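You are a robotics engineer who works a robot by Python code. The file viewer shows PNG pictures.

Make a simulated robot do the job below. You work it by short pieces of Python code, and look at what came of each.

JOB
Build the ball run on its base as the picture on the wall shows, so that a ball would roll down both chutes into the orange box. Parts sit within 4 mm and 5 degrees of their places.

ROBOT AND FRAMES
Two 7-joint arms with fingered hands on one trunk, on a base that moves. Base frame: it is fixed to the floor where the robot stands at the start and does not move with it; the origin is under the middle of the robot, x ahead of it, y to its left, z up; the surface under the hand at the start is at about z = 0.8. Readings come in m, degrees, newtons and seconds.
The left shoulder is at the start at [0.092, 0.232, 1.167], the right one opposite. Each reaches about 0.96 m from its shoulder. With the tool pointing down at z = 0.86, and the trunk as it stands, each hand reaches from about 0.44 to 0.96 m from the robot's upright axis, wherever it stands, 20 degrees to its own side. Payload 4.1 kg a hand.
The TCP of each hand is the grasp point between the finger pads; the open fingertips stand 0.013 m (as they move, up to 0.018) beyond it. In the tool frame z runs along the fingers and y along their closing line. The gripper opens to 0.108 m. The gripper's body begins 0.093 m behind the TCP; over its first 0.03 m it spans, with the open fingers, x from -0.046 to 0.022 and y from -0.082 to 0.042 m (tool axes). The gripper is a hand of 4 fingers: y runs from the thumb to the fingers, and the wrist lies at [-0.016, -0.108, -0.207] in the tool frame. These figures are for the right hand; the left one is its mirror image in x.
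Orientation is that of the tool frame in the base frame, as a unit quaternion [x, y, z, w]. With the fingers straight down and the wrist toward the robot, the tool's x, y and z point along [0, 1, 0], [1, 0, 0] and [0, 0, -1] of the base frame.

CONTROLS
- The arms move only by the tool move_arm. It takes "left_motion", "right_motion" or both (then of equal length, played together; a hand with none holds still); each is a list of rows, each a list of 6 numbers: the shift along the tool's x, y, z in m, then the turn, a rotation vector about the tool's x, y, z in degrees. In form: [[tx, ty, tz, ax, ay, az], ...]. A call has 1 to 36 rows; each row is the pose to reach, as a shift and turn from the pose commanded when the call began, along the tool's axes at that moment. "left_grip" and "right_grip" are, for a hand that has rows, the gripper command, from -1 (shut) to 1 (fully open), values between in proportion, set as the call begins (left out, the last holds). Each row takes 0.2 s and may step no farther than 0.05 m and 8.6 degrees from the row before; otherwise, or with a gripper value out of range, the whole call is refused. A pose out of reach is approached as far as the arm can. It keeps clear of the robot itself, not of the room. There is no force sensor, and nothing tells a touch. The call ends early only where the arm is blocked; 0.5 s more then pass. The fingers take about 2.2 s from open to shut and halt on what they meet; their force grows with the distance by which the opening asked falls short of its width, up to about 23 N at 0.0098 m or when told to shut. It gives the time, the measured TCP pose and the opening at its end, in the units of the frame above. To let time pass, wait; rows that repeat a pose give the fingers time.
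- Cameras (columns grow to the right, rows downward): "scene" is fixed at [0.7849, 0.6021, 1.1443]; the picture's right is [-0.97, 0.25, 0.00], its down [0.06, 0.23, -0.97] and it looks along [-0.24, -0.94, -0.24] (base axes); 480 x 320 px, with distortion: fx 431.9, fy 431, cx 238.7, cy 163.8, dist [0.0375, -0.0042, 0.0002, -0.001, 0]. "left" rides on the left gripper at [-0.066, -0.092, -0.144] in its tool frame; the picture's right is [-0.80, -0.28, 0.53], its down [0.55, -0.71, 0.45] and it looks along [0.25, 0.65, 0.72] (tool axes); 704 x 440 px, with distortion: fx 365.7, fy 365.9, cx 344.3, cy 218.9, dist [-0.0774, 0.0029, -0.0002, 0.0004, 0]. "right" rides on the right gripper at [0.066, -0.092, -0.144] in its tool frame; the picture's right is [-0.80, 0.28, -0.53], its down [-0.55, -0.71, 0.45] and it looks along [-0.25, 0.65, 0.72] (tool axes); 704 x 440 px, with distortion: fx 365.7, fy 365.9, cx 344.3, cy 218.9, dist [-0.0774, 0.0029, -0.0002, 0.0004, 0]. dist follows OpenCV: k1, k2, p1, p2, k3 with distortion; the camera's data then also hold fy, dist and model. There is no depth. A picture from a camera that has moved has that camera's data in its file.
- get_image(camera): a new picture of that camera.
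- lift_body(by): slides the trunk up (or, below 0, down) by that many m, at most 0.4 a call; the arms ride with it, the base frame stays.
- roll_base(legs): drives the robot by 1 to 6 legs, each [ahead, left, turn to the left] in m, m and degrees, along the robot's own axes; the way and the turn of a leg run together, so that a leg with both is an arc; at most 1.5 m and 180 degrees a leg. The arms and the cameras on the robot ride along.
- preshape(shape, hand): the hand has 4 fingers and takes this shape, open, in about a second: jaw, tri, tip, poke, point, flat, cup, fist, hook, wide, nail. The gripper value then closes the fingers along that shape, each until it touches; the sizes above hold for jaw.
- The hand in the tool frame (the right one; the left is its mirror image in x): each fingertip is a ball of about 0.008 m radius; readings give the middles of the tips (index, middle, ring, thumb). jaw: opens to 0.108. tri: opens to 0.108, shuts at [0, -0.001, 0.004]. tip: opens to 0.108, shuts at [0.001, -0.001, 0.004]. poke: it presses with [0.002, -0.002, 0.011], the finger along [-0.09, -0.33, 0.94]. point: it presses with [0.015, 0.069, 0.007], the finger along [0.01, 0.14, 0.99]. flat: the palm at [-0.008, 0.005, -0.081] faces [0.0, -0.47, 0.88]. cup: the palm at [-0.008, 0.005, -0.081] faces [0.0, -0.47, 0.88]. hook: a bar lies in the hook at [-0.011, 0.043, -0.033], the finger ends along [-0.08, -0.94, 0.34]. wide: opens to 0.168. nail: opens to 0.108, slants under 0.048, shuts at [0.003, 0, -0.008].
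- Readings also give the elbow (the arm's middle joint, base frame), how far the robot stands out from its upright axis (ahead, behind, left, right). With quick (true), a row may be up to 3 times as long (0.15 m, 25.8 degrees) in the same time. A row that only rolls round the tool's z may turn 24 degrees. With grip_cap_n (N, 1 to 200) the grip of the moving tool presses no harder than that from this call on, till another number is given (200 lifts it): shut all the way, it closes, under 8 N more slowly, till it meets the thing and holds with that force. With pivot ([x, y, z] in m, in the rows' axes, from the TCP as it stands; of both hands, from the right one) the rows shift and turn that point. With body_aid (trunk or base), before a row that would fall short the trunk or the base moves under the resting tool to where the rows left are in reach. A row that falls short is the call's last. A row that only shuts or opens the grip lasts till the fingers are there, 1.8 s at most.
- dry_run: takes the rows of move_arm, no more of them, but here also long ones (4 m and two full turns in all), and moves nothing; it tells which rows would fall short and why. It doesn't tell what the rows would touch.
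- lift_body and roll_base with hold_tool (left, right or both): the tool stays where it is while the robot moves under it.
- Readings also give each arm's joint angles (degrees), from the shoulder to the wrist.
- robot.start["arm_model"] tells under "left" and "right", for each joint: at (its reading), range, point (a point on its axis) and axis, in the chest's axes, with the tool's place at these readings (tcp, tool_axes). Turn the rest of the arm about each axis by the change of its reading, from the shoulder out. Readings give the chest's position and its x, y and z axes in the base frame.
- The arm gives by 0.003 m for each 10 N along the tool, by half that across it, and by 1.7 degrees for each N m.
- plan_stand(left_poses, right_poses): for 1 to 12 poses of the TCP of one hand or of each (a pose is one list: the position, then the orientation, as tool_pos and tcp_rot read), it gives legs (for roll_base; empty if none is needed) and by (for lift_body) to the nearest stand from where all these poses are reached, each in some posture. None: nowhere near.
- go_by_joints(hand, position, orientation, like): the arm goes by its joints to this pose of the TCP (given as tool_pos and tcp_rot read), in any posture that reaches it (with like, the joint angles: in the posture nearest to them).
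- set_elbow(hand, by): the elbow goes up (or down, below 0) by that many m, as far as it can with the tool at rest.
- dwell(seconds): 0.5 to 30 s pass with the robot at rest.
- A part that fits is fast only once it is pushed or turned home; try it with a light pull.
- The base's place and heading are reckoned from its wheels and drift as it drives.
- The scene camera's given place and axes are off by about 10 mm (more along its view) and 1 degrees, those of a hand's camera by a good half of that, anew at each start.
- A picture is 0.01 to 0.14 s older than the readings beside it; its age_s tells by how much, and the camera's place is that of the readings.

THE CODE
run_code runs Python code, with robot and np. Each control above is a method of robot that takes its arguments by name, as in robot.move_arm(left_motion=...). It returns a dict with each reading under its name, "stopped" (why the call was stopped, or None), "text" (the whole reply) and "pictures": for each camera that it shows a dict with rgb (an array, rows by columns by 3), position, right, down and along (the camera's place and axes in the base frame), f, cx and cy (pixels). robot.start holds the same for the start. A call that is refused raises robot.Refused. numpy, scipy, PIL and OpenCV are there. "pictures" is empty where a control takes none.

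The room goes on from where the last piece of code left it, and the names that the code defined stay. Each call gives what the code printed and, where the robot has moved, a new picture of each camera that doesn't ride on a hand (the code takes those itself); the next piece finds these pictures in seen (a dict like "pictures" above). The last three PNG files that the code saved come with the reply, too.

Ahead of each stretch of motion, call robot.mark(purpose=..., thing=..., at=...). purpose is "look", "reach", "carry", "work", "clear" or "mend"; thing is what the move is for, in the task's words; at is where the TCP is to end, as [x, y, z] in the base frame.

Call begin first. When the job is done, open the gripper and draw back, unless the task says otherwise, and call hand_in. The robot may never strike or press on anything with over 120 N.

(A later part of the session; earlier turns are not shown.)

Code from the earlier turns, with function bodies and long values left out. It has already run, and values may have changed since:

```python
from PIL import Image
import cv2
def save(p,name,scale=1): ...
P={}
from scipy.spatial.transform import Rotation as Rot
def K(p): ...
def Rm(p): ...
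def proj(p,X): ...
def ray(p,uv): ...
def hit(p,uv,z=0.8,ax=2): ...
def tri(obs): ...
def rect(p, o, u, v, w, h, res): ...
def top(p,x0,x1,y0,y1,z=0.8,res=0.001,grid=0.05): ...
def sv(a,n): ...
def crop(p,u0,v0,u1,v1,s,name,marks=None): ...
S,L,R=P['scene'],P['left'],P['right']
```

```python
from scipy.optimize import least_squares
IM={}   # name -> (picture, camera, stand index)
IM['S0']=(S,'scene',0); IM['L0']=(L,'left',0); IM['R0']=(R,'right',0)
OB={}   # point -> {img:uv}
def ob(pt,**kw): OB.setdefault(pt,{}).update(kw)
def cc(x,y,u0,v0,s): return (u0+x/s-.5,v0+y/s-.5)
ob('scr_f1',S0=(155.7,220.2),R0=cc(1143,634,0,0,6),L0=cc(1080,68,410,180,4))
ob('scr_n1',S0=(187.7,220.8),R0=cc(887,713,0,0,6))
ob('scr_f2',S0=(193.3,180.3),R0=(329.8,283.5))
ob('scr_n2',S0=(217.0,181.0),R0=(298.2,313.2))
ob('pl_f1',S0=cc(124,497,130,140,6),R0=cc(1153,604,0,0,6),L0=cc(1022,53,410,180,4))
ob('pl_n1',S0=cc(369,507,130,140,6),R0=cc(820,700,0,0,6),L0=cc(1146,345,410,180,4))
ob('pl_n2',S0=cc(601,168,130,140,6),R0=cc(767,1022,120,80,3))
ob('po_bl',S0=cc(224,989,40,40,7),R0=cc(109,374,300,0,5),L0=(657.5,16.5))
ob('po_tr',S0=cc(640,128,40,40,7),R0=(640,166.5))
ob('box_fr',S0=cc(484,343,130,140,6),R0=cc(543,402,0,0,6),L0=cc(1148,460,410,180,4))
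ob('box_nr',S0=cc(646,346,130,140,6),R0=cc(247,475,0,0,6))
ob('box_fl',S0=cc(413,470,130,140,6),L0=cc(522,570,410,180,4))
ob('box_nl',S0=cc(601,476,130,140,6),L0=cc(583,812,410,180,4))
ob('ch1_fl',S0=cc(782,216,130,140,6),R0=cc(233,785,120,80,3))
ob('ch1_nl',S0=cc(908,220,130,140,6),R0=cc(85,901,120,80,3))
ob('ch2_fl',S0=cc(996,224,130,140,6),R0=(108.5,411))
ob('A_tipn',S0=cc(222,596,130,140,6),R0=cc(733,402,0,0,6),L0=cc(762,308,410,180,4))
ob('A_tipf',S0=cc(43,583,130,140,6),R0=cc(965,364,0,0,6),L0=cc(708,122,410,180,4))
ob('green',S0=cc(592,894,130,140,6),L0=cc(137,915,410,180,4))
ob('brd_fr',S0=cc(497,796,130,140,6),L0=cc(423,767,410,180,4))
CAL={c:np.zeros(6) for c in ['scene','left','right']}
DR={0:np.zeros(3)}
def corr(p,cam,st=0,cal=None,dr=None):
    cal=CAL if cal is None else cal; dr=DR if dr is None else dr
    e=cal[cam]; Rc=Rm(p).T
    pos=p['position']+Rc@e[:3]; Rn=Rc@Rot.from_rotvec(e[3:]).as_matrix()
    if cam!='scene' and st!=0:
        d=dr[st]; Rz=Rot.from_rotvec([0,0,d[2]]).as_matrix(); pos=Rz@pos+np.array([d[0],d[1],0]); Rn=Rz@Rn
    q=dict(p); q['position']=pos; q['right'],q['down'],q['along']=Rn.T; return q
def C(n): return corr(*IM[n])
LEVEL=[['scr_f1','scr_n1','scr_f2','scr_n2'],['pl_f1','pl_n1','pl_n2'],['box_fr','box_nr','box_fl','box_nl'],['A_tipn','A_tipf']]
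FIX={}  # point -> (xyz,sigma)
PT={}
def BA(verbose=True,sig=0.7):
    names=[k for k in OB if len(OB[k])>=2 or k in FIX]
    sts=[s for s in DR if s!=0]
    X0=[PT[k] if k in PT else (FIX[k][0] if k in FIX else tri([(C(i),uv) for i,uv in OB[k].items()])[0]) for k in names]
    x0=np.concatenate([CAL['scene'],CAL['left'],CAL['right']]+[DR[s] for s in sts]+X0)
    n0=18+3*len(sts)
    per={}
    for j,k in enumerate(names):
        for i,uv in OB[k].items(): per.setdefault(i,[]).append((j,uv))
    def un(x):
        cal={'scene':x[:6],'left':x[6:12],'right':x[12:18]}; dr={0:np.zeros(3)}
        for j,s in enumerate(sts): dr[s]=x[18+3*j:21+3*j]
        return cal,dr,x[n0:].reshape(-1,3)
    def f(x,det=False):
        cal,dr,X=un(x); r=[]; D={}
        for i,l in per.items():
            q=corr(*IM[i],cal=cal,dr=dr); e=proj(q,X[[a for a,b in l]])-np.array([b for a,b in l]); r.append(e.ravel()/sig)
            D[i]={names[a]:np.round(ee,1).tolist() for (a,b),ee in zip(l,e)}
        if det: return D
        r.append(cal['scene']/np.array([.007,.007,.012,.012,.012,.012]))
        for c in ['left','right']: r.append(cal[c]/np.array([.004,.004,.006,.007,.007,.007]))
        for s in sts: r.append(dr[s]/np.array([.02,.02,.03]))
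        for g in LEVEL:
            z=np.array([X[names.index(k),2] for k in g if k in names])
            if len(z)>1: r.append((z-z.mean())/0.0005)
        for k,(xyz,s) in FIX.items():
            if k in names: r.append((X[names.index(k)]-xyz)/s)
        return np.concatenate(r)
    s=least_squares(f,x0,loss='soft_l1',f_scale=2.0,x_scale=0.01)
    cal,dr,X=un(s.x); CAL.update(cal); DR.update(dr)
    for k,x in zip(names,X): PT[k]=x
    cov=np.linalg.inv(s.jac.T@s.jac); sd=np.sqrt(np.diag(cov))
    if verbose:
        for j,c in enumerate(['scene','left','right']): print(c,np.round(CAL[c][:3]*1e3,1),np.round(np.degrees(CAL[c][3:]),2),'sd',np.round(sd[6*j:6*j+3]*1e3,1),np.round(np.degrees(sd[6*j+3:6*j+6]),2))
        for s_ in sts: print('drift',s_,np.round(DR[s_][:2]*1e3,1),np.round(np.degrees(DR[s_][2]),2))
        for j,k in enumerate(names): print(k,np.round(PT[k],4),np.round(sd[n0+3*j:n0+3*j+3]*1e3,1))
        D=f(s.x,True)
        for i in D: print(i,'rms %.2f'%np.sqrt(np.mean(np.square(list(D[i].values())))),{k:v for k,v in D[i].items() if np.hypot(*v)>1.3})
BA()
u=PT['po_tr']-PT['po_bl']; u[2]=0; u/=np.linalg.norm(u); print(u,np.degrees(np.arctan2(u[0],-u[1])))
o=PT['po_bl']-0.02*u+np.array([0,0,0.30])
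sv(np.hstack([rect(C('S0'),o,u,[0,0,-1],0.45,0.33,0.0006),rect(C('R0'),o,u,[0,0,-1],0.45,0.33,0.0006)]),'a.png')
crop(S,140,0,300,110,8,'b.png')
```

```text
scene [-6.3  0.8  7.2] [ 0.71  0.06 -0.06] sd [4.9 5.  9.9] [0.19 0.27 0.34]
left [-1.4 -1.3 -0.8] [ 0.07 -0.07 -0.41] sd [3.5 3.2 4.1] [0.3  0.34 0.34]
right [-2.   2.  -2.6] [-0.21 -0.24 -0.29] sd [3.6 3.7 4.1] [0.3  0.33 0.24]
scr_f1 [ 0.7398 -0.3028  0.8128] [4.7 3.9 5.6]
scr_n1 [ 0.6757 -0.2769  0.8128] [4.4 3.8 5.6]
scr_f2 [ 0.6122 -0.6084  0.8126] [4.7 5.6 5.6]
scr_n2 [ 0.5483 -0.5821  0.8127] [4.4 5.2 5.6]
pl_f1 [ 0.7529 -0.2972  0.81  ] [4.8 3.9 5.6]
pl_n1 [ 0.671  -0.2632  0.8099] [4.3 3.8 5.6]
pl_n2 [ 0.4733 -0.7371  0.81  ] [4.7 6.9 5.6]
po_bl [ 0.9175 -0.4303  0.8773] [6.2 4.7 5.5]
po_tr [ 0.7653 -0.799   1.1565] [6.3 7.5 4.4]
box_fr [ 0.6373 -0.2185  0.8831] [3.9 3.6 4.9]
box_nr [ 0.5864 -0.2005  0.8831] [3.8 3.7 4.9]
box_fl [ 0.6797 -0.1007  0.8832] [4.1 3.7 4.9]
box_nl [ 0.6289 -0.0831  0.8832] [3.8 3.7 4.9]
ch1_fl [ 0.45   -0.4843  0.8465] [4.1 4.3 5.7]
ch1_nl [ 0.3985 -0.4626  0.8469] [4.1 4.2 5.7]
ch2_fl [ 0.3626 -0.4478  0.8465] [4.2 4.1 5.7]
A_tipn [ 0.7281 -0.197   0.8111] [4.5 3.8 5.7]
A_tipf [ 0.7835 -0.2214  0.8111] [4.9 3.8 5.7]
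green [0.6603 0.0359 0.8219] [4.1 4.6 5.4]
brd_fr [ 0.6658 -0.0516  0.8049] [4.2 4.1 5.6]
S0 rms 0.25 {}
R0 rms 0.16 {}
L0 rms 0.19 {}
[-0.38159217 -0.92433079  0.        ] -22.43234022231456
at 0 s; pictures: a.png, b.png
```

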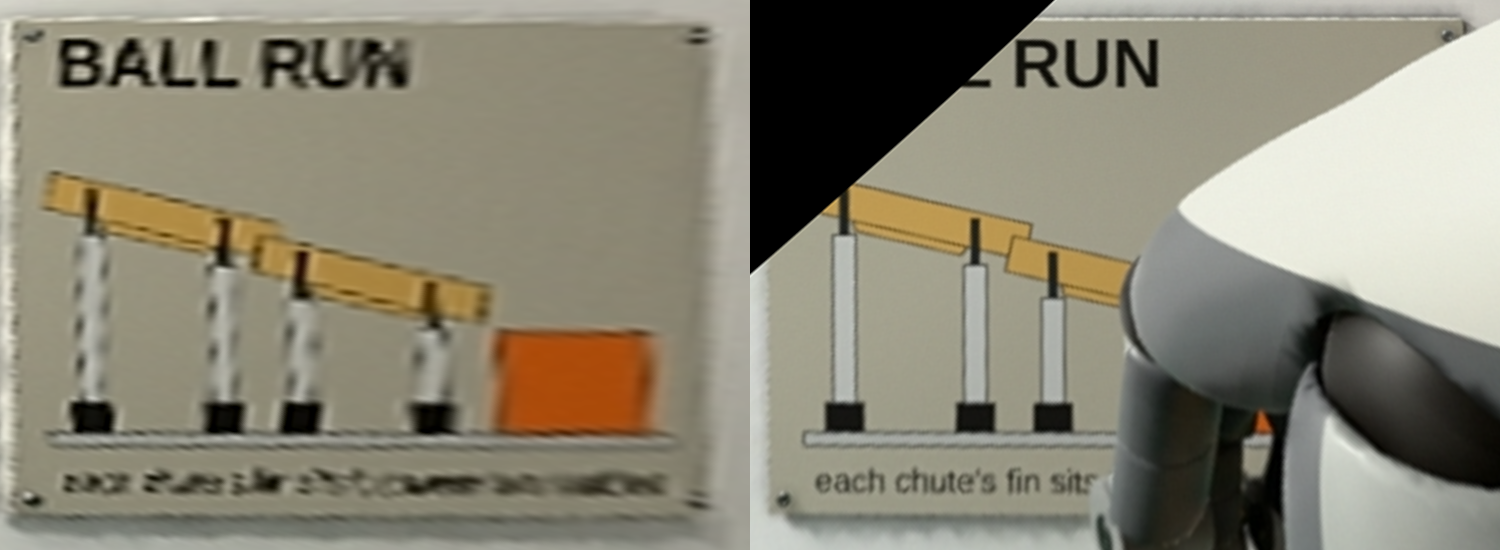

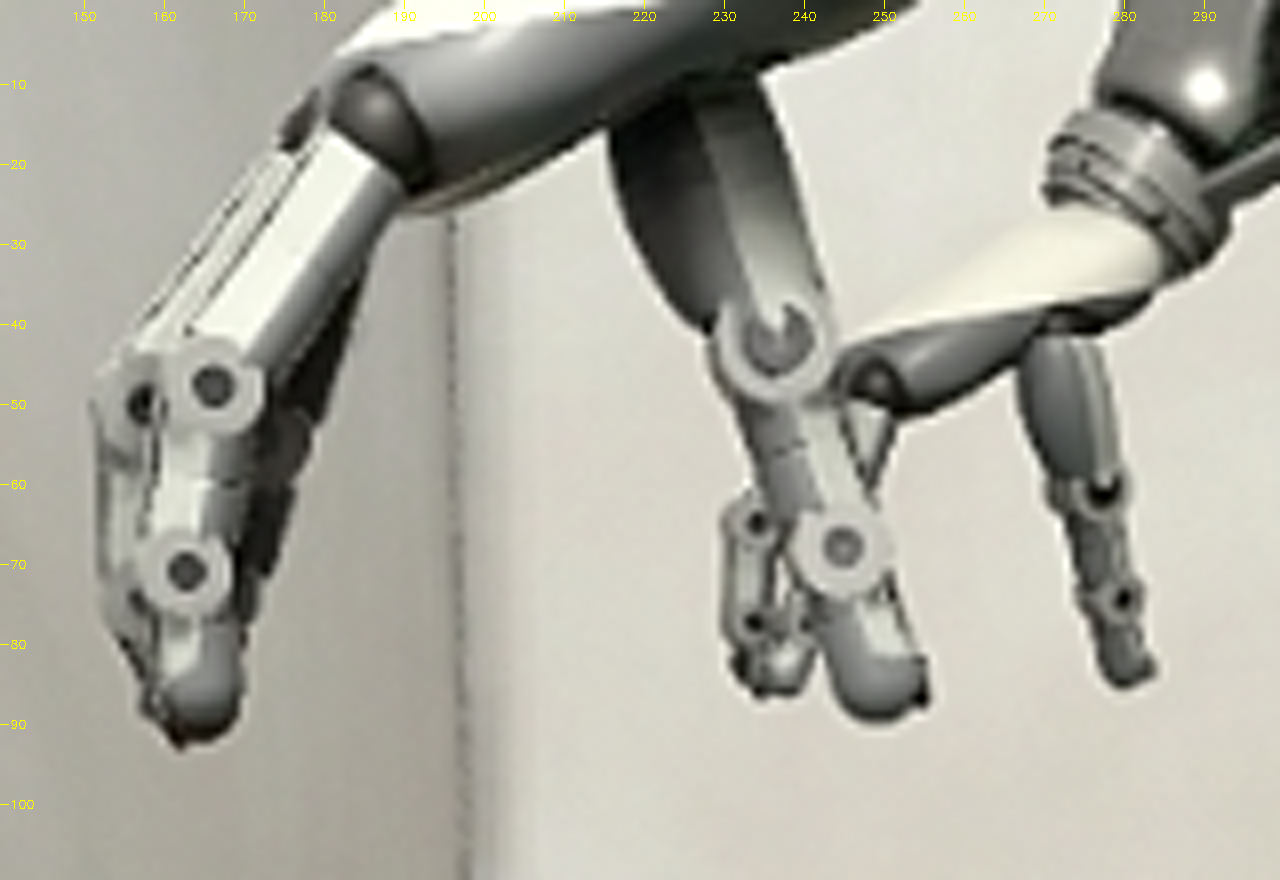

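```python
def pose(r,h): return np.array(r[h+'_tool_pos']),Rot.from_quat(r[h+'_tcp_rot']).as_matrix()
def tips(r,h):
    p,Rr=pose(r,h); return p+np.array(r[h+'_fingertips'])@Rr.T
r0=robot.start
tl,tr=tips(r0,'left'),tips(r0,'right')
print(proj(C('S0'),tl),proj(C('S0'),tr))
print(proj(C('L0'),tl),proj(C('R0'),tr))
crop(L,260,170,420,440,4,'a.png',proj(C('L0'),tl))
crop(R,280,170,440,440,4,'b.png',proj(C('R0'),tr))
```

```text
[[164.02233701  83.7684281 ]
 [165.70620283  84.6504167 ]
 [165.75829269  82.68329021]
 [250.85175178  82.94064405]] [[238.90415593  82.80600237]
 [237.00855192  82.85466413]
 [235.09433678  80.92803787]
 [281.46940623  81.46046162]]
[[327.59919597 202.65480054]
 [304.6732051  220.1958641 ]
 [278.44908832 231.81003102]
 [370.91430103 429.94709789]] [[366.32559573 198.47012662]
 [389.3403716  216.18145196]
 [415.79959295 228.44829662]
 [324.91325669 419.84252669]]
at 0 s; pictures: a.png, b.png
```

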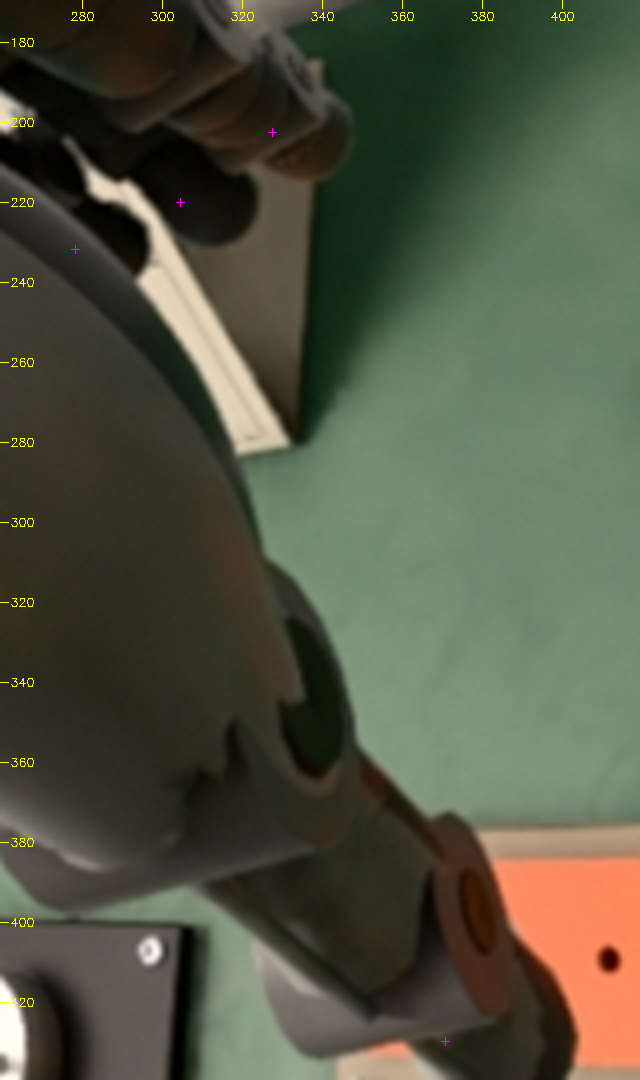

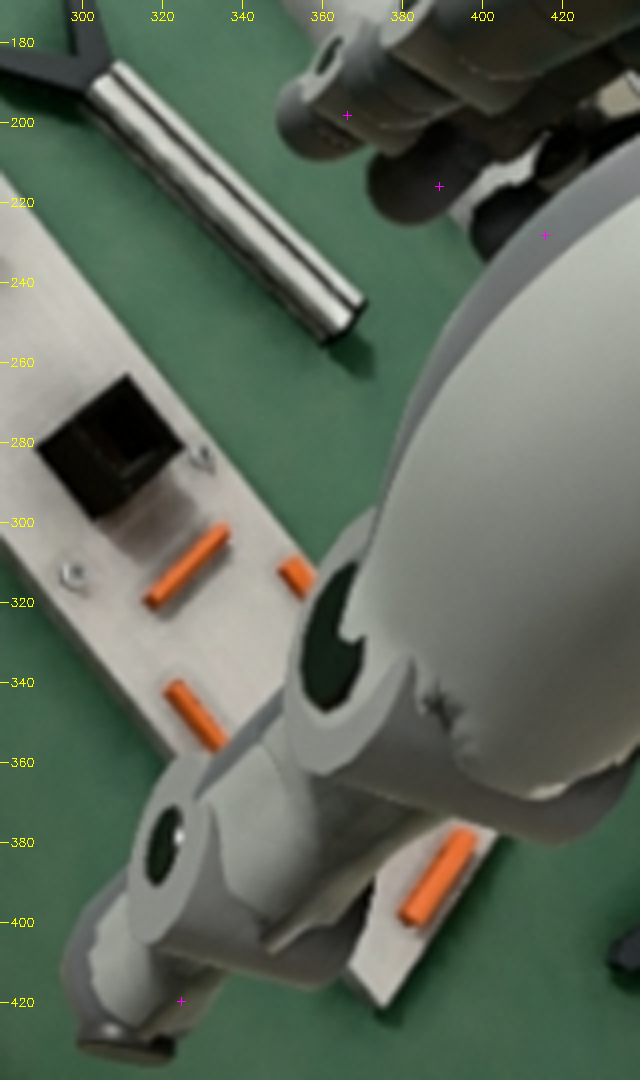

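```python
FIX['lth0']=(tl[3],0.002); ob('lth0',S0=(249.1,84.0))
FIX['rth0']=(tr[3],0.002); ob('rth0',S0=(280.0,82.5))
BA(False)
print({k:np.round(v,4) for k,v in CAL.items()})
for k in ['scr_f1','scr_n2','pl_n1','pl_n2','box_nr','A_tipn']: print(k,PT[k].round(4))
d=PT['pl_n1']-PT['pl_n2']; TH=-np.arctan2(d[0],d[1]); print(np.degrees(TH))
RT=Rot.from_rotvec([0,0,TH]).as_matrix()  # bench -> world
def W(a,b,z): return RT@np.array([a,b,z])
def B(X): return np.array(X)@RT
def topb(p,a0,a1,b0,b1,z=0.8,res=0.001,grid=0.05,gain=1):
    im=rect(p,W(a1,b1,z),-RT[:,1],-RT[:,0],b1-b0,a1-a0,res).copy()
    if gain!=1: im=(255*(im/255.)**(1/gain)).astype(np.uint8)
    for x in np.arange(np.ceil(a0/grid)*grid,a1,grid):
        j=int(round((a1-x)/res)); cv2.putText(im,'%.2f'%x,(2,j+4),0,0.4,(255,255,0),1)
        for y in np.arange(np.ceil(b0/grid)*grid,b1,grid):
            i=int(round((b1-y)/res)); cv2.drawMarker(im,(i,j),(255,255,0),0,3,1)
    for y in np.arange(np.ceil(b0/grid)*grid,b1,grid):
        i=int(round((b1-y)/res)); cv2.putText(im,'%.2f'%y,(i-16,12),0,0.4,(255,255,0),1)
    return im
for k in PT: print(k,B(PT[k]).round(4))
sv(topb(C('S0'),0.3,1.05,-0.75,0.45,0.818),'a.png')
sv(topb(C('R0'),0.5,1.05,-0.70,0.0,0.818,0.0005),'b.png')
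sv(topb(C('L0'),0.55,1.05,-0.05,0.5,0.818,0.0005),'c.png')
```

```text
{'scene': array([-0.0049, -0.0007,  0.0082,  0.0129,  0.0023, -0.0009]), 'left': array([-0.0018, -0.0003, -0.0031,  0.0013, -0.0004, -0.0063]), 'right': array([-0.0025,  0.0024, -0.0056, -0.0045, -0.0042, -0.0045])}
scr_f1 [ 0.7369 -0.3023  0.815 ]
scr_n2 [ 0.5454 -0.5811  0.815 ]
pl_n1 [ 0.6682 -0.2628  0.8122]
pl_n2 [ 0.4704 -0.7358  0.8123]
box_nr [ 0.5838 -0.2     0.8852]
A_tipn [ 0.7253 -0.1968  0.8133]
-22.69603559761946
scr_f1 [0.7964 0.0054 0.815 ]
scr_n1 [0.7274 0.0046 0.8151]
scr_f2 [ 0.7963 -0.3253  0.8149]
scr_n2 [ 0.7273 -0.3257  0.815 ]
pl_f1 [0.8063 0.0156 0.8122]
pl_n1 [0.7179 0.0154 0.8122]
pl_n2 [ 0.7179 -0.4973  0.8123]
po_bl [ 1.0092 -0.0438  0.8793]
po_tr [ 1.0105 -0.4419  1.1582]
box_fr [0.6697 0.0437 0.8852]
box_nr [0.6158 0.0407 0.8852]
box_fl [0.6635 0.1685 0.8852]
box_nl [0.61   0.1652 0.8852]
ch1_fl [ 0.5992 -0.2733  0.8488]
ch1_nl [ 0.5434 -0.2732  0.8492]
ch2_fl [ 0.5046 -0.2733  0.8488]
A_tipn [0.7451 0.0983 0.8133]
A_tipf [0.8055 0.0972 0.8133]
green [0.5932 0.2869 0.824 ]
brd_fr [0.6318 0.2084 0.807 ]
lth0 [0.5718 0.222  1.1143]
rth0 [ 0.5533 -0.3333  1.0939]
at 0 s; pictures: a.png, b.png, c.png
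```

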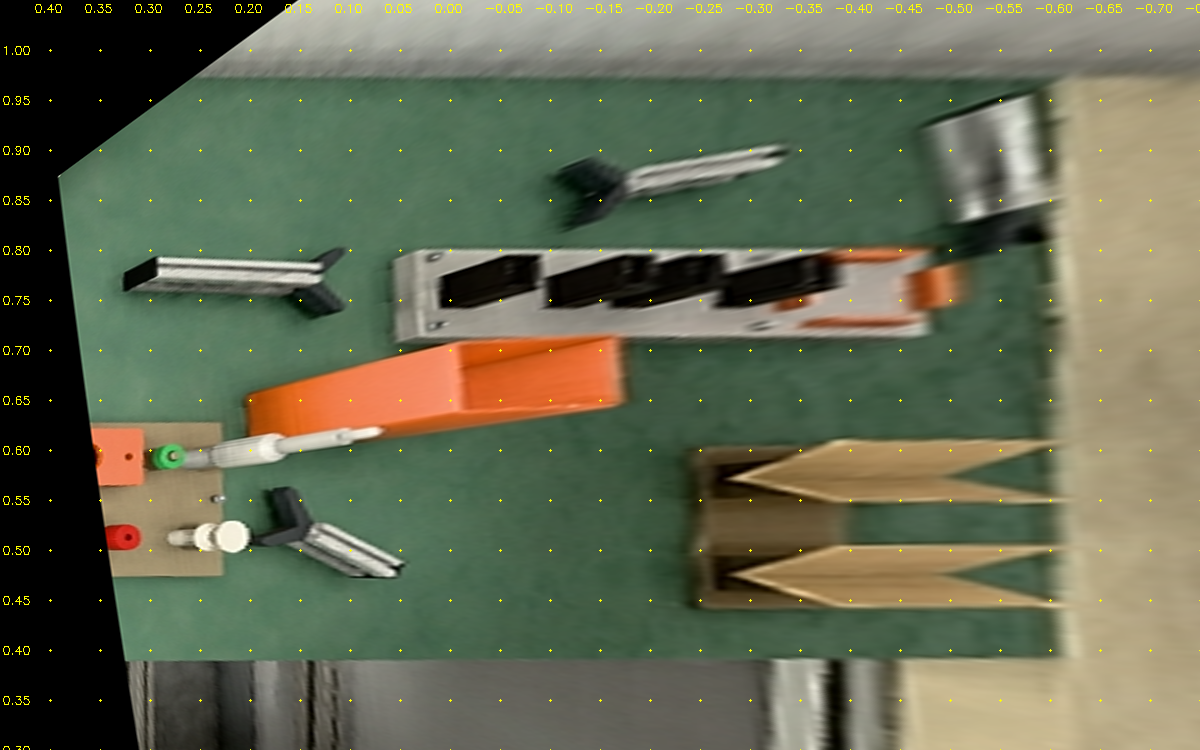

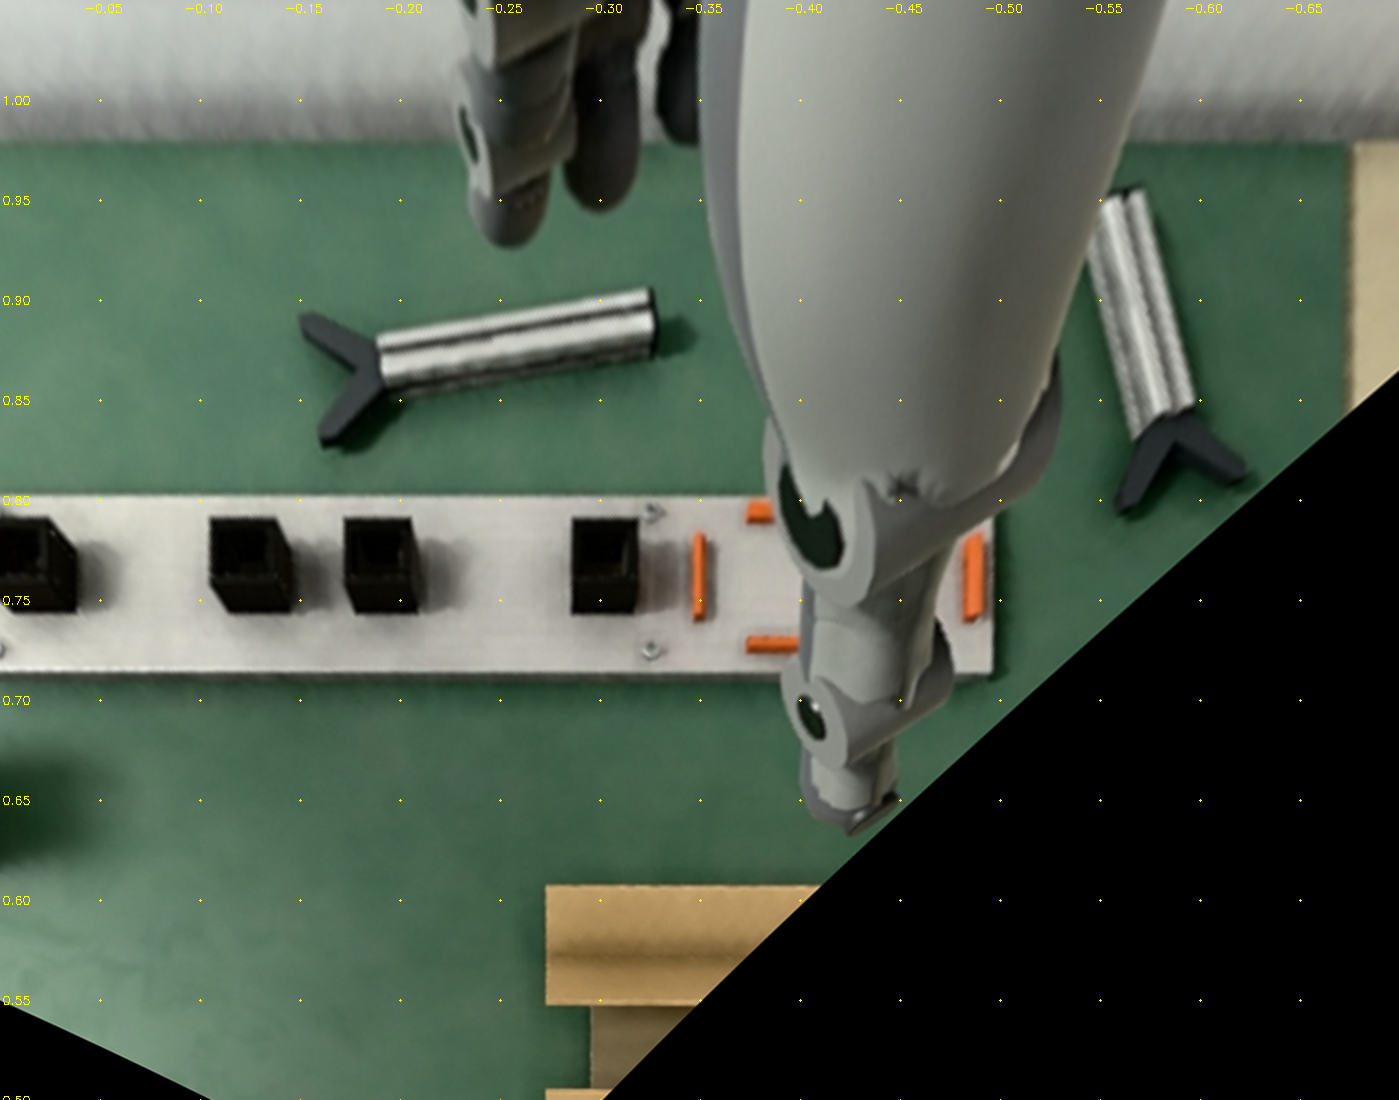

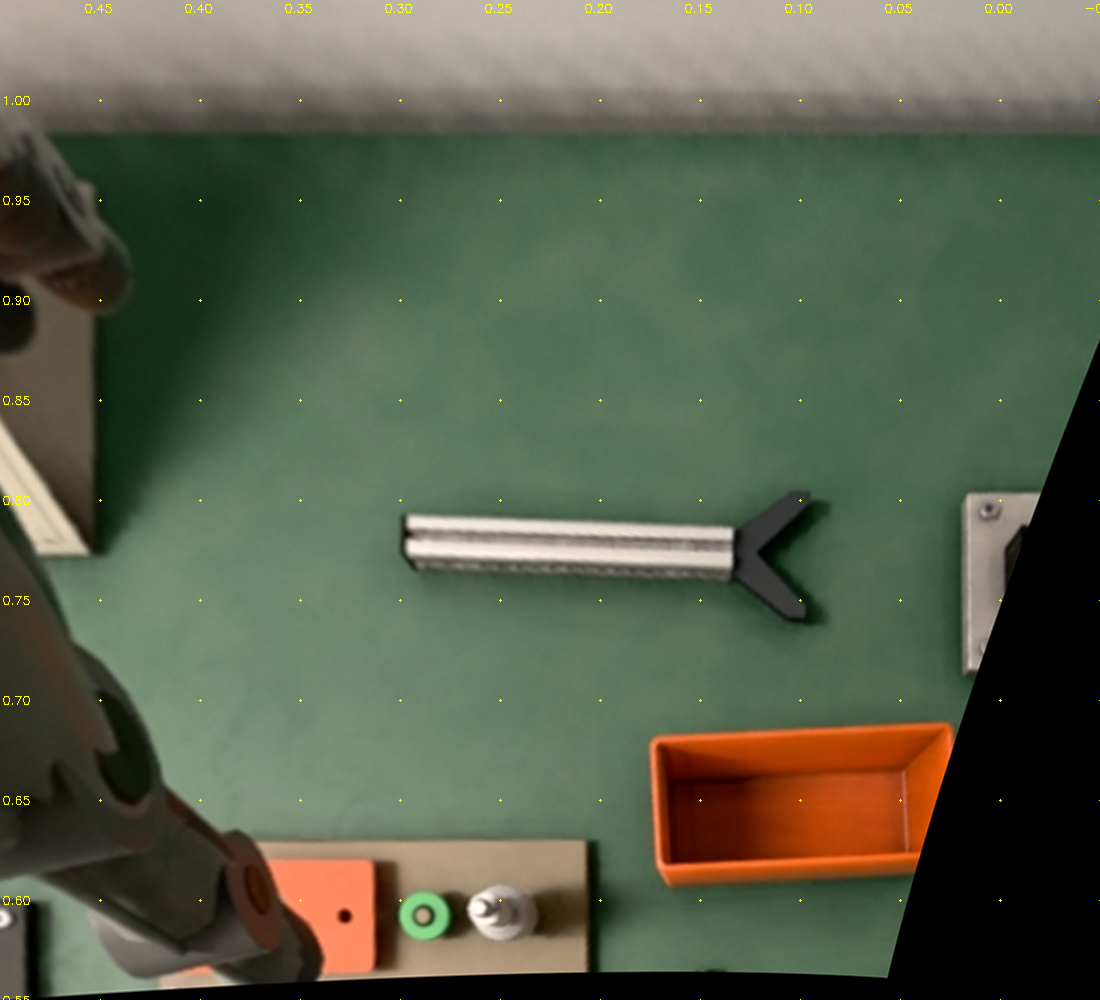

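```python
Z=np.array([0,0,1.])
def unit(v): v=np.array(v,float); return v/np.linalg.norm(v)
def Rpick(h,s,tilt):
    # s: foot->saddle direction (world), index side toward the saddle
    s=unit(s); t=np.radians(tilt)
    z=-np.cos(t)*Z-np.sin(t)*s; x=np.cos(t)*s-np.sin(t)*Z
    if h=='left': x=-x
    return np.array([x,np.cross(z,x),z]).T
def Rplace(h,tilt):
    t=np.radians(tilt); d=RT[:,1]*(1 if h=='right' else -1)
    z=np.cos(t)*d-np.sin(t)*Z; y=RT[:,0]
    return np.array([np.cross(y,z),y,z]).T
Rdown=RT@np.array([[0,1,0],[1,0,0],[0,0,-1.]]).T
def P7(p,Rr): return [float(v) for v in list(p)+list(Rot.from_matrix(Rr).as_quat())]
posts={'A':(W(.782,.298,.81),W(.776,.133,.81)),'B':(W(.894,-.327,.81),W(.872,-.190,.81)),'C':(W(.953,-.562,.81),W(.845,-.586,.81)),'D':(W(.483,.05,.81),W(.52,.135,.81))}
sock={'A':W(.762,-.020,.812),'B':W(.762,-.128,.812),'C':W(.762,-.192,.812),'D':W(.762,-.300,.812)}
PO={}
for k,(f,t) in posts.items():
    h='left' if k=='A' else 'right'; s=unit(t-f); Lk=np.linalg.norm(t-f)
    PO[k+'p']=(h,t-0.025*s+0.007*Z,Rpick(h,s,10)); PO[k+'q']=(h,sock[k]+(Lk-.025)*Z,Rplace(h,10))
PO['Xp']=('right',W(.64,.105,.865),Rdown); PO['Xq']=('right',W(.762,-.419,.877),Rdown)
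PO['H1p']=('right',W(.571,-.36,.84),Rdown); PO['H2p']=('right',W(.477,-.36,.84),Rdown)
PO['H1q']=('right',W(.762,-.246,.95),Rdown); PO['H2q']=('right',W(.762,-.074,1.0),Rdown)
def stand(keys):
    kw={}
    for k in keys: kw.setdefault(PO[k][0]+'_poses',[]).append(P7(*PO[k][1:]))
    r=robot.plan_stand(**kw); return r['text']
for k in PO: print(k,stand([k]))
print(stand(['Bp','Bq','Cp','Cq']))
print(stand(list(PO)[:12]))
for a in [1.0,1.1,1.2]: print(a,robot.plan_stand(right_poses=[P7(W(a,-0.1,0.9),Rdown)])['text'])
```

```text
Ap legs: [[0.075, 0.0, 0.0], [0.0, 0.0, -15.0]]
by: 0.0
Aq legs: [[0.075, 0.0, 0.0], [0.0, 0.0, -15.0]]
by: 0.0
Bp legs: [[0.075, 0.0, 0.0]]
by: 0.0
Bq legs: []
by: 0.0
Cp legs: [[-0.075, -0.375, 0.0], [0.0, 0.0, 15.0]]
by: -0.1
Cq legs: []
by: 0.0
Dp legs: []
by: 0.0
Dq legs: [[0.0, -0.075, 0.0]]
by: 0.0
Xp legs: []
by: 0.0
Xq legs: []
by: 0.0
H1p legs: []
by: 0.0
H2p legs: []
by: 0.0
H1q legs: []
by: 0.0
H2q legs: []
by: 0.0
legs: [[-0.075, -0.375, 0.0], [0.0, 0.0, 15.0]]
by: 0.0
legs: None
by: None
1.0 legs: [[0.075, 0.0, 0.0], [0.0, 0.0, 30.0]]
by: 0.0
1.1 legs: [[0.075, 0.0, 0.0], [0.0, 0.0, 30.0]]
by: 0.0
1.2 legs: None
by: None
at 0 s; pictures: scene
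```

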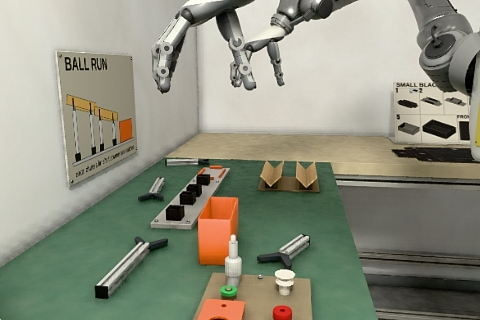

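```python
AM=robot.start['arm_model']
def fk(h,q):
    m=AM[h]; Rr=np.eye(3); t=np.zeros(3); pts=[]
    for i in range(7):
        ax=unit(m['axis'][i]); pt=np.array(m['point'][i]); pts.append(Rr@pt+t)
        Ri=Rot.from_rotvec(ax*np.radians(q[i]-m['at'][i])).as_matrix()
        t=t+Rr@(pt-Ri@pt); Rr=Rr@Ri
    return Rr@np.array(m['tcp'])+t, Rr@np.array(m['tool_axes']).T, np.array(pts)
def chest(st):  # st=(a,b,heading deg in world, dz)
    Rc=Rot.from_euler('z',st[2],degrees=True).as_matrix()
    return W(st[0],st[1],1.143+st[3])+Rc@np.array([0.004,-0.003,0]),Rc
def ik(h,p,Rr,st,q0,w=0.0002):
    c,Rc=chest(st); pc=Rc.T@(p-c); Rcc=Rc.T@Rr; rg=np.array(AM[h]['range'])
    def f(q):
        a,b,_=fk(h,q); return np.concatenate([(a-pc)*10,Rot.from_matrix(b@Rcc.T).as_rotvec(),w*(q-q0)])
    s=least_squares(f,np.clip(q0,rg[:,0]+4,rg[:,1]-4),bounds=(rg[:,0]+3,rg[:,1]-3),x_scale=30,max_nfev=60)
    e=f(s.x); pts=fk(h,s.x)[2]@Rc.T+c
    return s.x,np.linalg.norm(e[:3])/10,np.degrees(np.linalg.norm(e[3:6])),pts
QN={'right':np.array([60,60,-60,90,80,-30,30.]),'left':np.array([60,60,-60,90,80,-30,30.])}
def rep(keys,st):
    print('stand',st)
    for k in keys:
        h,p,Rr=PO[k]; q,ep,er,pts=ik(h,p,Rr,st,QN[h])
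        print(' ',k,q.round(0),'err %.3f %.1f'%(ep,er),'elb',B(pts[3]).round(2),'wr',B(pts[5]).round(2))
rep(list(PO),(0,0,0,0))
rep(['Bp','Bq','Cp','Cq','Dq','Xq','H1p','H2p','H1q','H2q'],(0.06,-0.35,15,-0.05))
rep(list(PO),(0.06,0,-15,0))
```

```text
stand (0, 0, 0, 0)
  Ap [ 81.   3. -85.  52.  50. -55.  52.] err 0.000 0.0 elb [0.37 0.3  1.08] wr [0.67 0.14 1.02]
  Aq [  84.    9. -102.   58.   70.   22.  109.] err 0.000 0.1 elb [0.37 0.33 1.09] wr [0.65 0.19 0.97]
  Bp [ 52.  70. -67.  84.  46. -52.  54.] err 0.000 0.0 elb [ 0.49 -0.4   1.09] wr [ 0.77 -0.21  1.02]
  Bq [  6.  63.  -6. 102. 111. -20.  37.] err 0.000 0.0 elb [ 0.35 -0.48  0.98] wr [ 0.65 -0.33  0.95]
  Cp [  46.   68.  -20.   21.   91.  -72. -128.] err 0.024 30.2 elb [ 0.48 -0.41  1.09] wr [ 0.76 -0.6   1.03]
  Cq [  2.  56.   7.  94. 117. -35.  24.] err 0.000 0.0 elb [ 0.32 -0.47  0.94] wr [ 0.65 -0.4   0.92]
  Dp [  78.   34.  -92.  123.   63. -112.  150.] err 0.000 0.0 elb [ 0.55 -0.13  1.11] wr [0.42 0.17 1.02]
  Dq [  1.  57.  16.  77. 128. -52.   9.] err 0.000 0.0 elb [ 0.31 -0.48  0.94] wr [ 0.65 -0.51  0.9 ]
  Xp [ 61.  47. -70. 119.  36. -98. 103.] err 0.000 0.0 elb [ 0.54 -0.25  1.05] wr [0.53 0.09 1.07]
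  Xq [ 39. 103. -71. 102.  61. -29.  60.] err 0.000 0.0 elb [ 0.35 -0.52  1.23] wr [ 0.65 -0.44  1.08]
  H1p [  51.  118. -106.  131.    3.  -31.  113.] err 0.000 0.1 elb [ 0.28 -0.53  1.28] wr [ 0.46 -0.38  1.05]
  H2p [  68.  128. -134.  141.  -12.  -34.  114.] err 0.000 0.1 elb [ 0.2  -0.54  1.29] wr [ 0.37 -0.38  1.05]
  H1q [ 51.  95. -62. 115.  57. -58.  72.] err 0.000 0.0 elb [ 0.4  -0.49  1.21] wr [ 0.65 -0.26  1.16]
  H2q [ 68.  75. -63. 115.  56. -80.  81.] err 0.000 0.0 elb [ 0.5  -0.39  1.18] wr [ 0.65 -0.09  1.21]
stand (0.06, -0.35, 15, -0.05)
  Bp [ 62.  61. -71.  95.  43. -80.  80.] err 0.000 0.0 elb [ 0.65 -0.53  1.05] wr [ 0.77 -0.21  1.02]
  Bq [ 14.  18.  -0. 119.  22. -49.  86.] err 0.000 0.0 elb [ 0.43 -0.51  0.75] wr [ 0.65 -0.33  0.95]
  Cp [ 14.  90. -20.  75. 128. -69. -88.] err 0.000 0.0 elb [ 0.55 -0.76  1.09] wr [ 0.87 -0.69  1.02]
  Cq [ 51.  84. -73. 123. 153.  39.  19.] err 0.000 0.0 elb [ 0.61 -0.68  1.1 ] wr [ 0.65 -0.4   0.92]
  Dq [ 35.  95. -68. 126. 130.  37.  39.] err 0.000 0.0 elb [ 0.56 -0.74  1.13] wr [ 0.65 -0.51  0.9 ]
  Xq [ 45. 101. -64. 135.  46. -69. 101.] err 0.000 0.0 elb [ 0.55 -0.75  1.18] wr [ 0.65 -0.44  1.08]
  H1p [  35.   71.  -35.  141.   76. -112.  106.] err 0.025 29.9 elb [ 0.6  -0.66  1.01] wr [ 0.59 -0.32  1.07]
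  H2p [ 130.   26. -144.  141.  112.  -55.  137.] err 0.031 44.6 elb [ 0.5  -0.27  1.35] wr [ 0.46 -0.19  1.02]
  H1q [ 68.  76. -64. 125.  57. -95. 101.] err 0.000 0.0 elb [ 0.64 -0.6   1.13] wr [ 0.65 -0.26  1.16]
  H2q [ 86.  53. -72. 102.  61. -99. 101.] err 0.000 0.0 elb [ 0.65 -0.43  1.16] wr [ 0.65 -0.09  1.21]
stand (0.06, 0, -15, 0)
  Ap [ 68.  33. -77.  92.  35. -73.  68.] err 0.000 0.0 elb [0.45 0.4  1.05] wr [0.67 0.14 1.02]
  Aq [ 77.  39. -86.  95. 136.  13.  33.] err 0.000 0.0 elb [0.46 0.42 1.12] wr [0.65 0.19 0.97]
  Bp [ 60.  53. -71.  86.  42. -58.  54.] err 0.000 0.0 elb [ 0.5  -0.42  1.07] wr [ 0.77 -0.21  1.02]
  Bq [ 29.  64. -39. 107. 105.  -8.  46.] err 0.000 0.0 elb [ 0.37 -0.52  1.01] wr [ 0.65 -0.33  0.95]
  Cp [  60.   55.  -31.   21.   91.  -77. -126.] err 0.019 24.5 elb [ 0.5  -0.43  1.09] wr [ 0.78 -0.62  1.04]
  Cq [ 49.  75. -83. 100.  65.  27.  94.] err 0.000 0.0 elb [ 0.4  -0.54  1.1 ] wr [ 0.65 -0.4   0.92]
  Dp [  84.   14.  -94.  118.   65. -112.  150.] err 0.000 0.0 elb [ 0.55 -0.13  1.11] wr [0.42 0.17 1.02]
  Dq [ 14.  54.  -4.  84. 126. -46.  12.] err 0.000 0.0 elb [ 0.31 -0.52  0.94] wr [ 0.65 -0.51  0.9 ]
  Xp [  68.   28.  -76.  115.   35. -100.  103.] err 0.000 0.0 elb [ 0.55 -0.25  1.04] wr [0.53 0.09 1.07]
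  Xq [ 46.  87. -62. 107.  55. -45.  56.] err 0.000 0.0 elb [ 0.35 -0.57  1.16] wr [ 0.65 -0.44  1.08]
  H1p [ 25. 102. -65. 138.  19. -46.  93.] err 0.000 0.0 elb [ 0.26 -0.6   1.21] wr [ 0.46 -0.38  1.05]
  H2p [-63. 103.  10. 141.  -4. -38. 106.] err 0.008 4.8 elb [ 0.19 -0.6   1.23] wr [ 0.37 -0.39  1.03]
  H1q [ 60.  75. -62. 117.  53. -69.  71.] err 0.000 0.0 elb [ 0.43 -0.52  1.15] wr [ 0.65 -0.26  1.16]
  H2q [ 77.  56. -68. 114.  55. -84.  83.] err 0.000 0.0 elb [ 0.52 -0.4   1.17] wr [ 0.65 -0.09  1.21]
at 0 s; pictures: none, as the robot has not moved
```

```python
from scipy.spatial.transform import Slerp
from scipy.ndimage import gaussian_filter1d
X,e=tri([(C('S0'),cc(619,568,130,140,6)),(C('L0'),cc(232,903,410,180,4))]); print('bottle top',B(X),e)
CMD={h:pose(r0,h) for h in ['left','right']}
LAST=r0
def dense(start,wps,blend=0.02):
    ps=[start[0]]+[np.array(w[0],float) for w in wps]; Rs=Rot.from_matrix([start[1]]+[w[1] for w in wps])
    seg=[max(np.linalg.norm(ps[i+1]-ps[i]),(Rs[i].inv()*Rs[i+1]).magnitude()*0.33,1e-5) for i in range(len(ps)-1)]
    s=np.concatenate([[0],np.cumsum(seg)]); n=400; t=np.linspace(0,s[-1],n); t[-1]=s[-1]
    p=np.stack([np.interp(t,s,[x[k] for x in ps]) for k in range(3)],1); q=Slerp(s,Rs)(t).as_quat()
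    for i in range(1,n):
        if q[i]@q[i-1]<0: q[i]*=-1
    if len(wps)>1 and blend>0:
        sg=min(blend/(s[-1]/n),n/8); a=np.hstack([p,q])
        ext=np.vstack([2*a[0]-a[:0:-1],a,2*a[-1]-a[-2::-1]]); a=gaussian_filter1d(ext,sg,axis=0)[n-1:2*n-1]
        p,q=a[:,:3],a[:,3:]
    return p,Rot.from_quat(q),s[-1]
def prof(n):
    t=np.arange(n)+0.5; k=min(2.5,n/2.); v=np.minimum(1,np.minimum(t/k,(n-t)/k)); return np.cumsum(v)/v.sum(),1/v.sum()
def nrows(Lq,v):
    for n in range(1,200):
        if prof(n)[1]*Lq<=v: return n
def sample(D,n):
    p,Rs,_=D; u=prof(n)[0]*(len(p)-1); u[-1]=len(p)-1; idx=np.arange(len(p))
    pp=np.stack([np.interp(u,idx,p[:,k]) for k in range(3)],1); return list(zip(pp,Slerp(idx,Rs)(u).as_matrix()))
def torows(start,poses):
    p0,R0=start
    return [[float(v) for v in np.concatenate([R0.T@(p-p0),np.degrees(Rot.from_matrix(R0.T@Rr).as_rotvec())])] for p,Rr in poses]
def show(r,hs=('left','right')):
    print('t',r['clock'],'stopped:',r['stopped'])
    for h in hs:
        p,Rr=pose(r,h); print(h,'at',B(p).round(4),'err mm',(B(p-CMD[h][0])*1e3).round(1),'deg',np.degrees(B(Rot.from_matrix(Rr@CMD[h][1].T).as_rotvec())).round(2),'gap',r[h+'_finger_gap'],'q',r[h+'_joint angles'],'elb',B(r[h+'_elbow']).round(2))
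def go(left=None,right=None,lg=None,rg=None,v=0.04,blend=0.02,hold=0,**kw):
    global LAST
    Ds={h:dense(CMD[h],w,blend) for h,w in (('left',left),('right',right)) if w}
    n=max(nrows(D[2],v) for D in Ds.values()); assert n+hold<=36,n
    a={}
    for h,D in Ds.items():
        ps=sample(D,n); ps+=[ps[-1]]*hold; a[h+'_motion']=torows(CMD[h],ps)
    if lg is not None: a['left_grip']=lg
    if rg is not None: a['right_grip']=rg
    r=robot.move_arm(**a,**kw); LAST=r
    for h,w in (('left',left),('right',right)):
        if w: CMD[h]=(np.array(w[-1][0],float),w[-1][1])
    show(r,list(Ds))
    if r['stopped']: print(r['text'])
    return r
def grip(h,g,**kw):
    global LAST
    r=robot.move_arm(**{h+'_motion':[[0]*6],h+'_grip':g},**kw); LAST=r; show(r,[h]); print(r[h+'_fingertips']); return r
def dry(h,wps,n=30):
    r=robot.dry_run(**{h+'_motion':torows(CMD[h],sample(dense(CMD[h],wps),n))}); print(r['text'])
STN=0; RD={}
def snap(cam,name):
    r=robot.get_image(camera=cam); IM[name]=(r['pictures'][cam],cam,STN); RD[name]=r; return C(name)
def G(gap): return gap/0.054-1
def mark(purpose,thing,at): robot.mark(purpose=purpose,thing=thing,at=[float(v) for v in at])
f,t=posts['A']; s=unit(t-f); pA=f+0.13*s+0.009*Z; RA=Rpick('left',s,10); RAq=Rplace('left',10)
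qA=sock['A']+0.13*Z
dry('left',[(pA+0.1*Z,RA),(pA,RA),(pA+0.12*Z,RA),(qA+0.06*Z,RAq),(qA,RAq)],36)
f,t=posts['B']; s=unit(t-f); pB=f+0.11*s+0.009*Z; RB=Rpick('right',s,10); RBq=Rplace('right',10)
qB=sock['B']+0.11*Z
dry('right',[(pB+0.15*Z,RB),(pB,RB),(pB+0.14*Z,RB),(qB+0.06*Z,RBq),(qB,RBq)],36)
```

```text
bottle top [0.59275725 0.2423641  0.88992102] [array([0.2, 0. ]), array([-0.1, -0.3])]
every row is in reach
left fingertips at the last pose, as now bent (base frame): [[0.748, -0.34, 0.951], [0.749, -0.337, 0.932], [0.753, -0.331, 0.915], [0.637, -0.288, 0.936]]
every row is in reach
right fingertips at the last pose, as now bent (base frame): [[0.712, -0.43, 0.932], [0.711, -0.433, 0.914], [0.709, -0.44, 0.897], [0.597, -0.387, 0.917]]
at 0 s; pictures: scene
```

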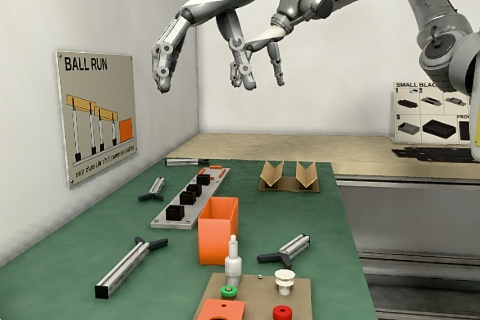

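```python
mark('reach','longest post',pA)
r=robot.preshape(shape='tri',hand='left'); print(r['left_fingertips'],r['left_finger_gap'])
r=go(left=[(pA+0.09*Z,RA)],lg=G(0.05)); print(r['left_fingertips'])
p=snap('left','L1'); save(p,'a.png',2)
sv(topb(p,0.65,0.95,-0.05,0.35,0.82,0.0003),'b.png')
```

```text
[[-0.0094, 0.0612, 0.0041], [0.0095, 0.0607, 0.0037], [0.0274, -0.0067, -0.0569], [0.0074, -0.0612, 0.0027]] 0.1052
t 3.7 stopped: None
left at [0.7769 0.1679 0.9086] err mm [-0.4 -0.1 -0.4] deg [ 0.06 -0.03 -0.08] gap 0.0483 q [89.5, 10.6, -84.2, 61.8, 57.1, -60.6, 52.8] elb [0.37 0.33 1.14]
[[-0.0083, 0.0321, 0.005], [0.0095, 0.0327, 0.0039], [0.0277, -0.0067, -0.0602], [0.0027, -0.0329, 0.0036]]
at 4 s; pictures: scene, a.png, b.png
```

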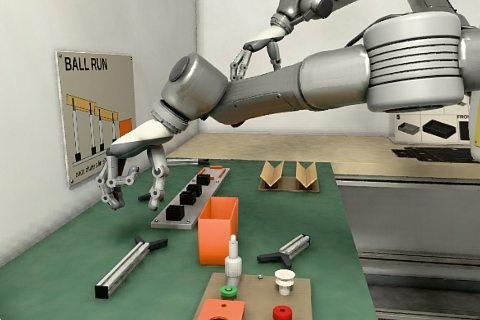

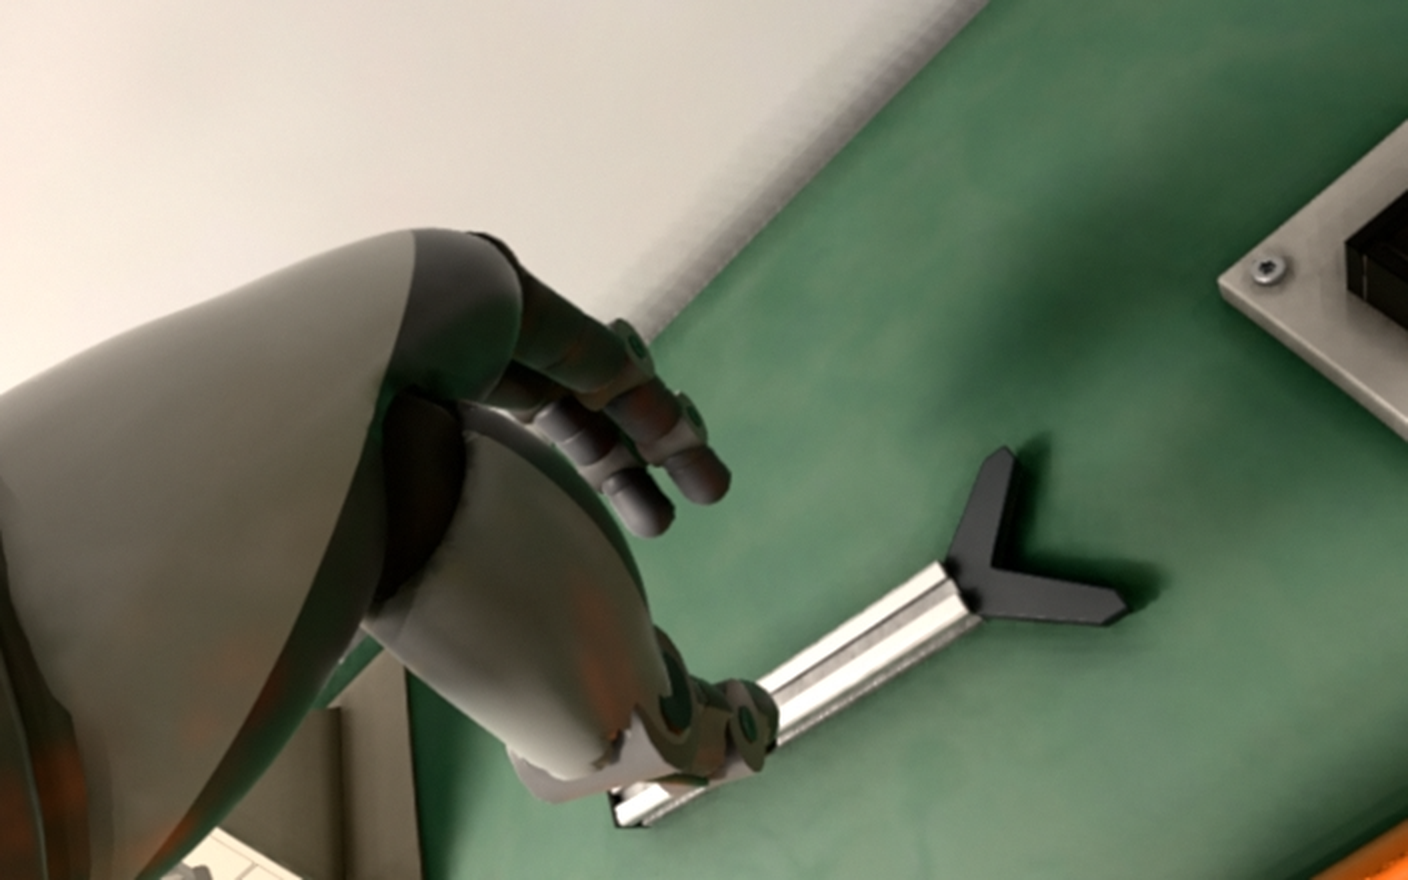

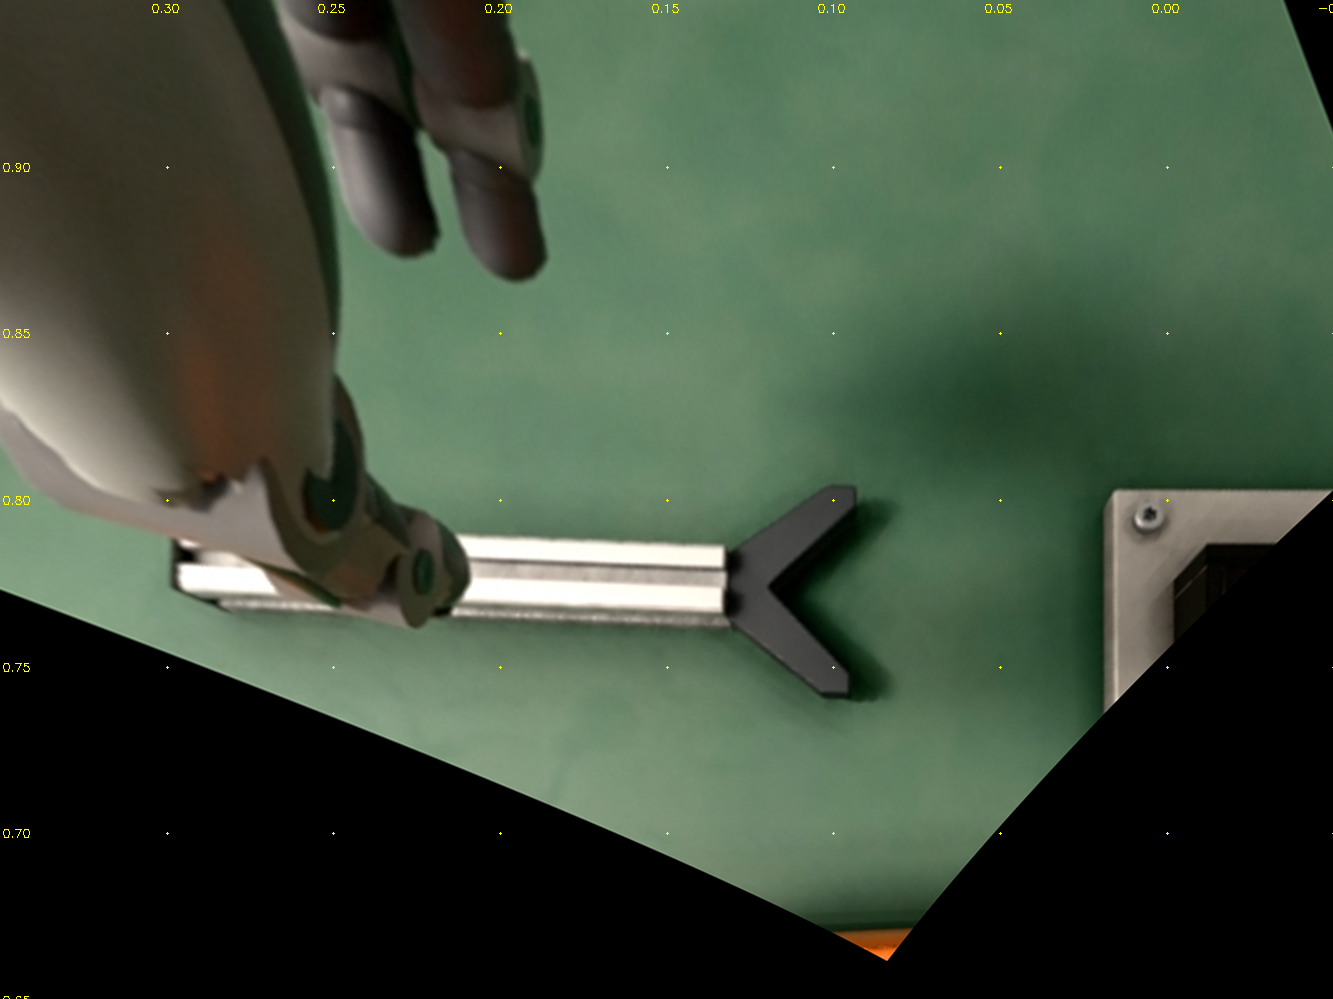

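```python
crop(IM['L1'][0],450,100,704,330,5,'a.png')
crop(IM['L0'][0],540,170,704,280,8,'b.png')
crop(IM['S0'][0],85,225,185,305,10,'c.png')
```

```text
at 4 s; pictures: a.png, b.png, c.png
```

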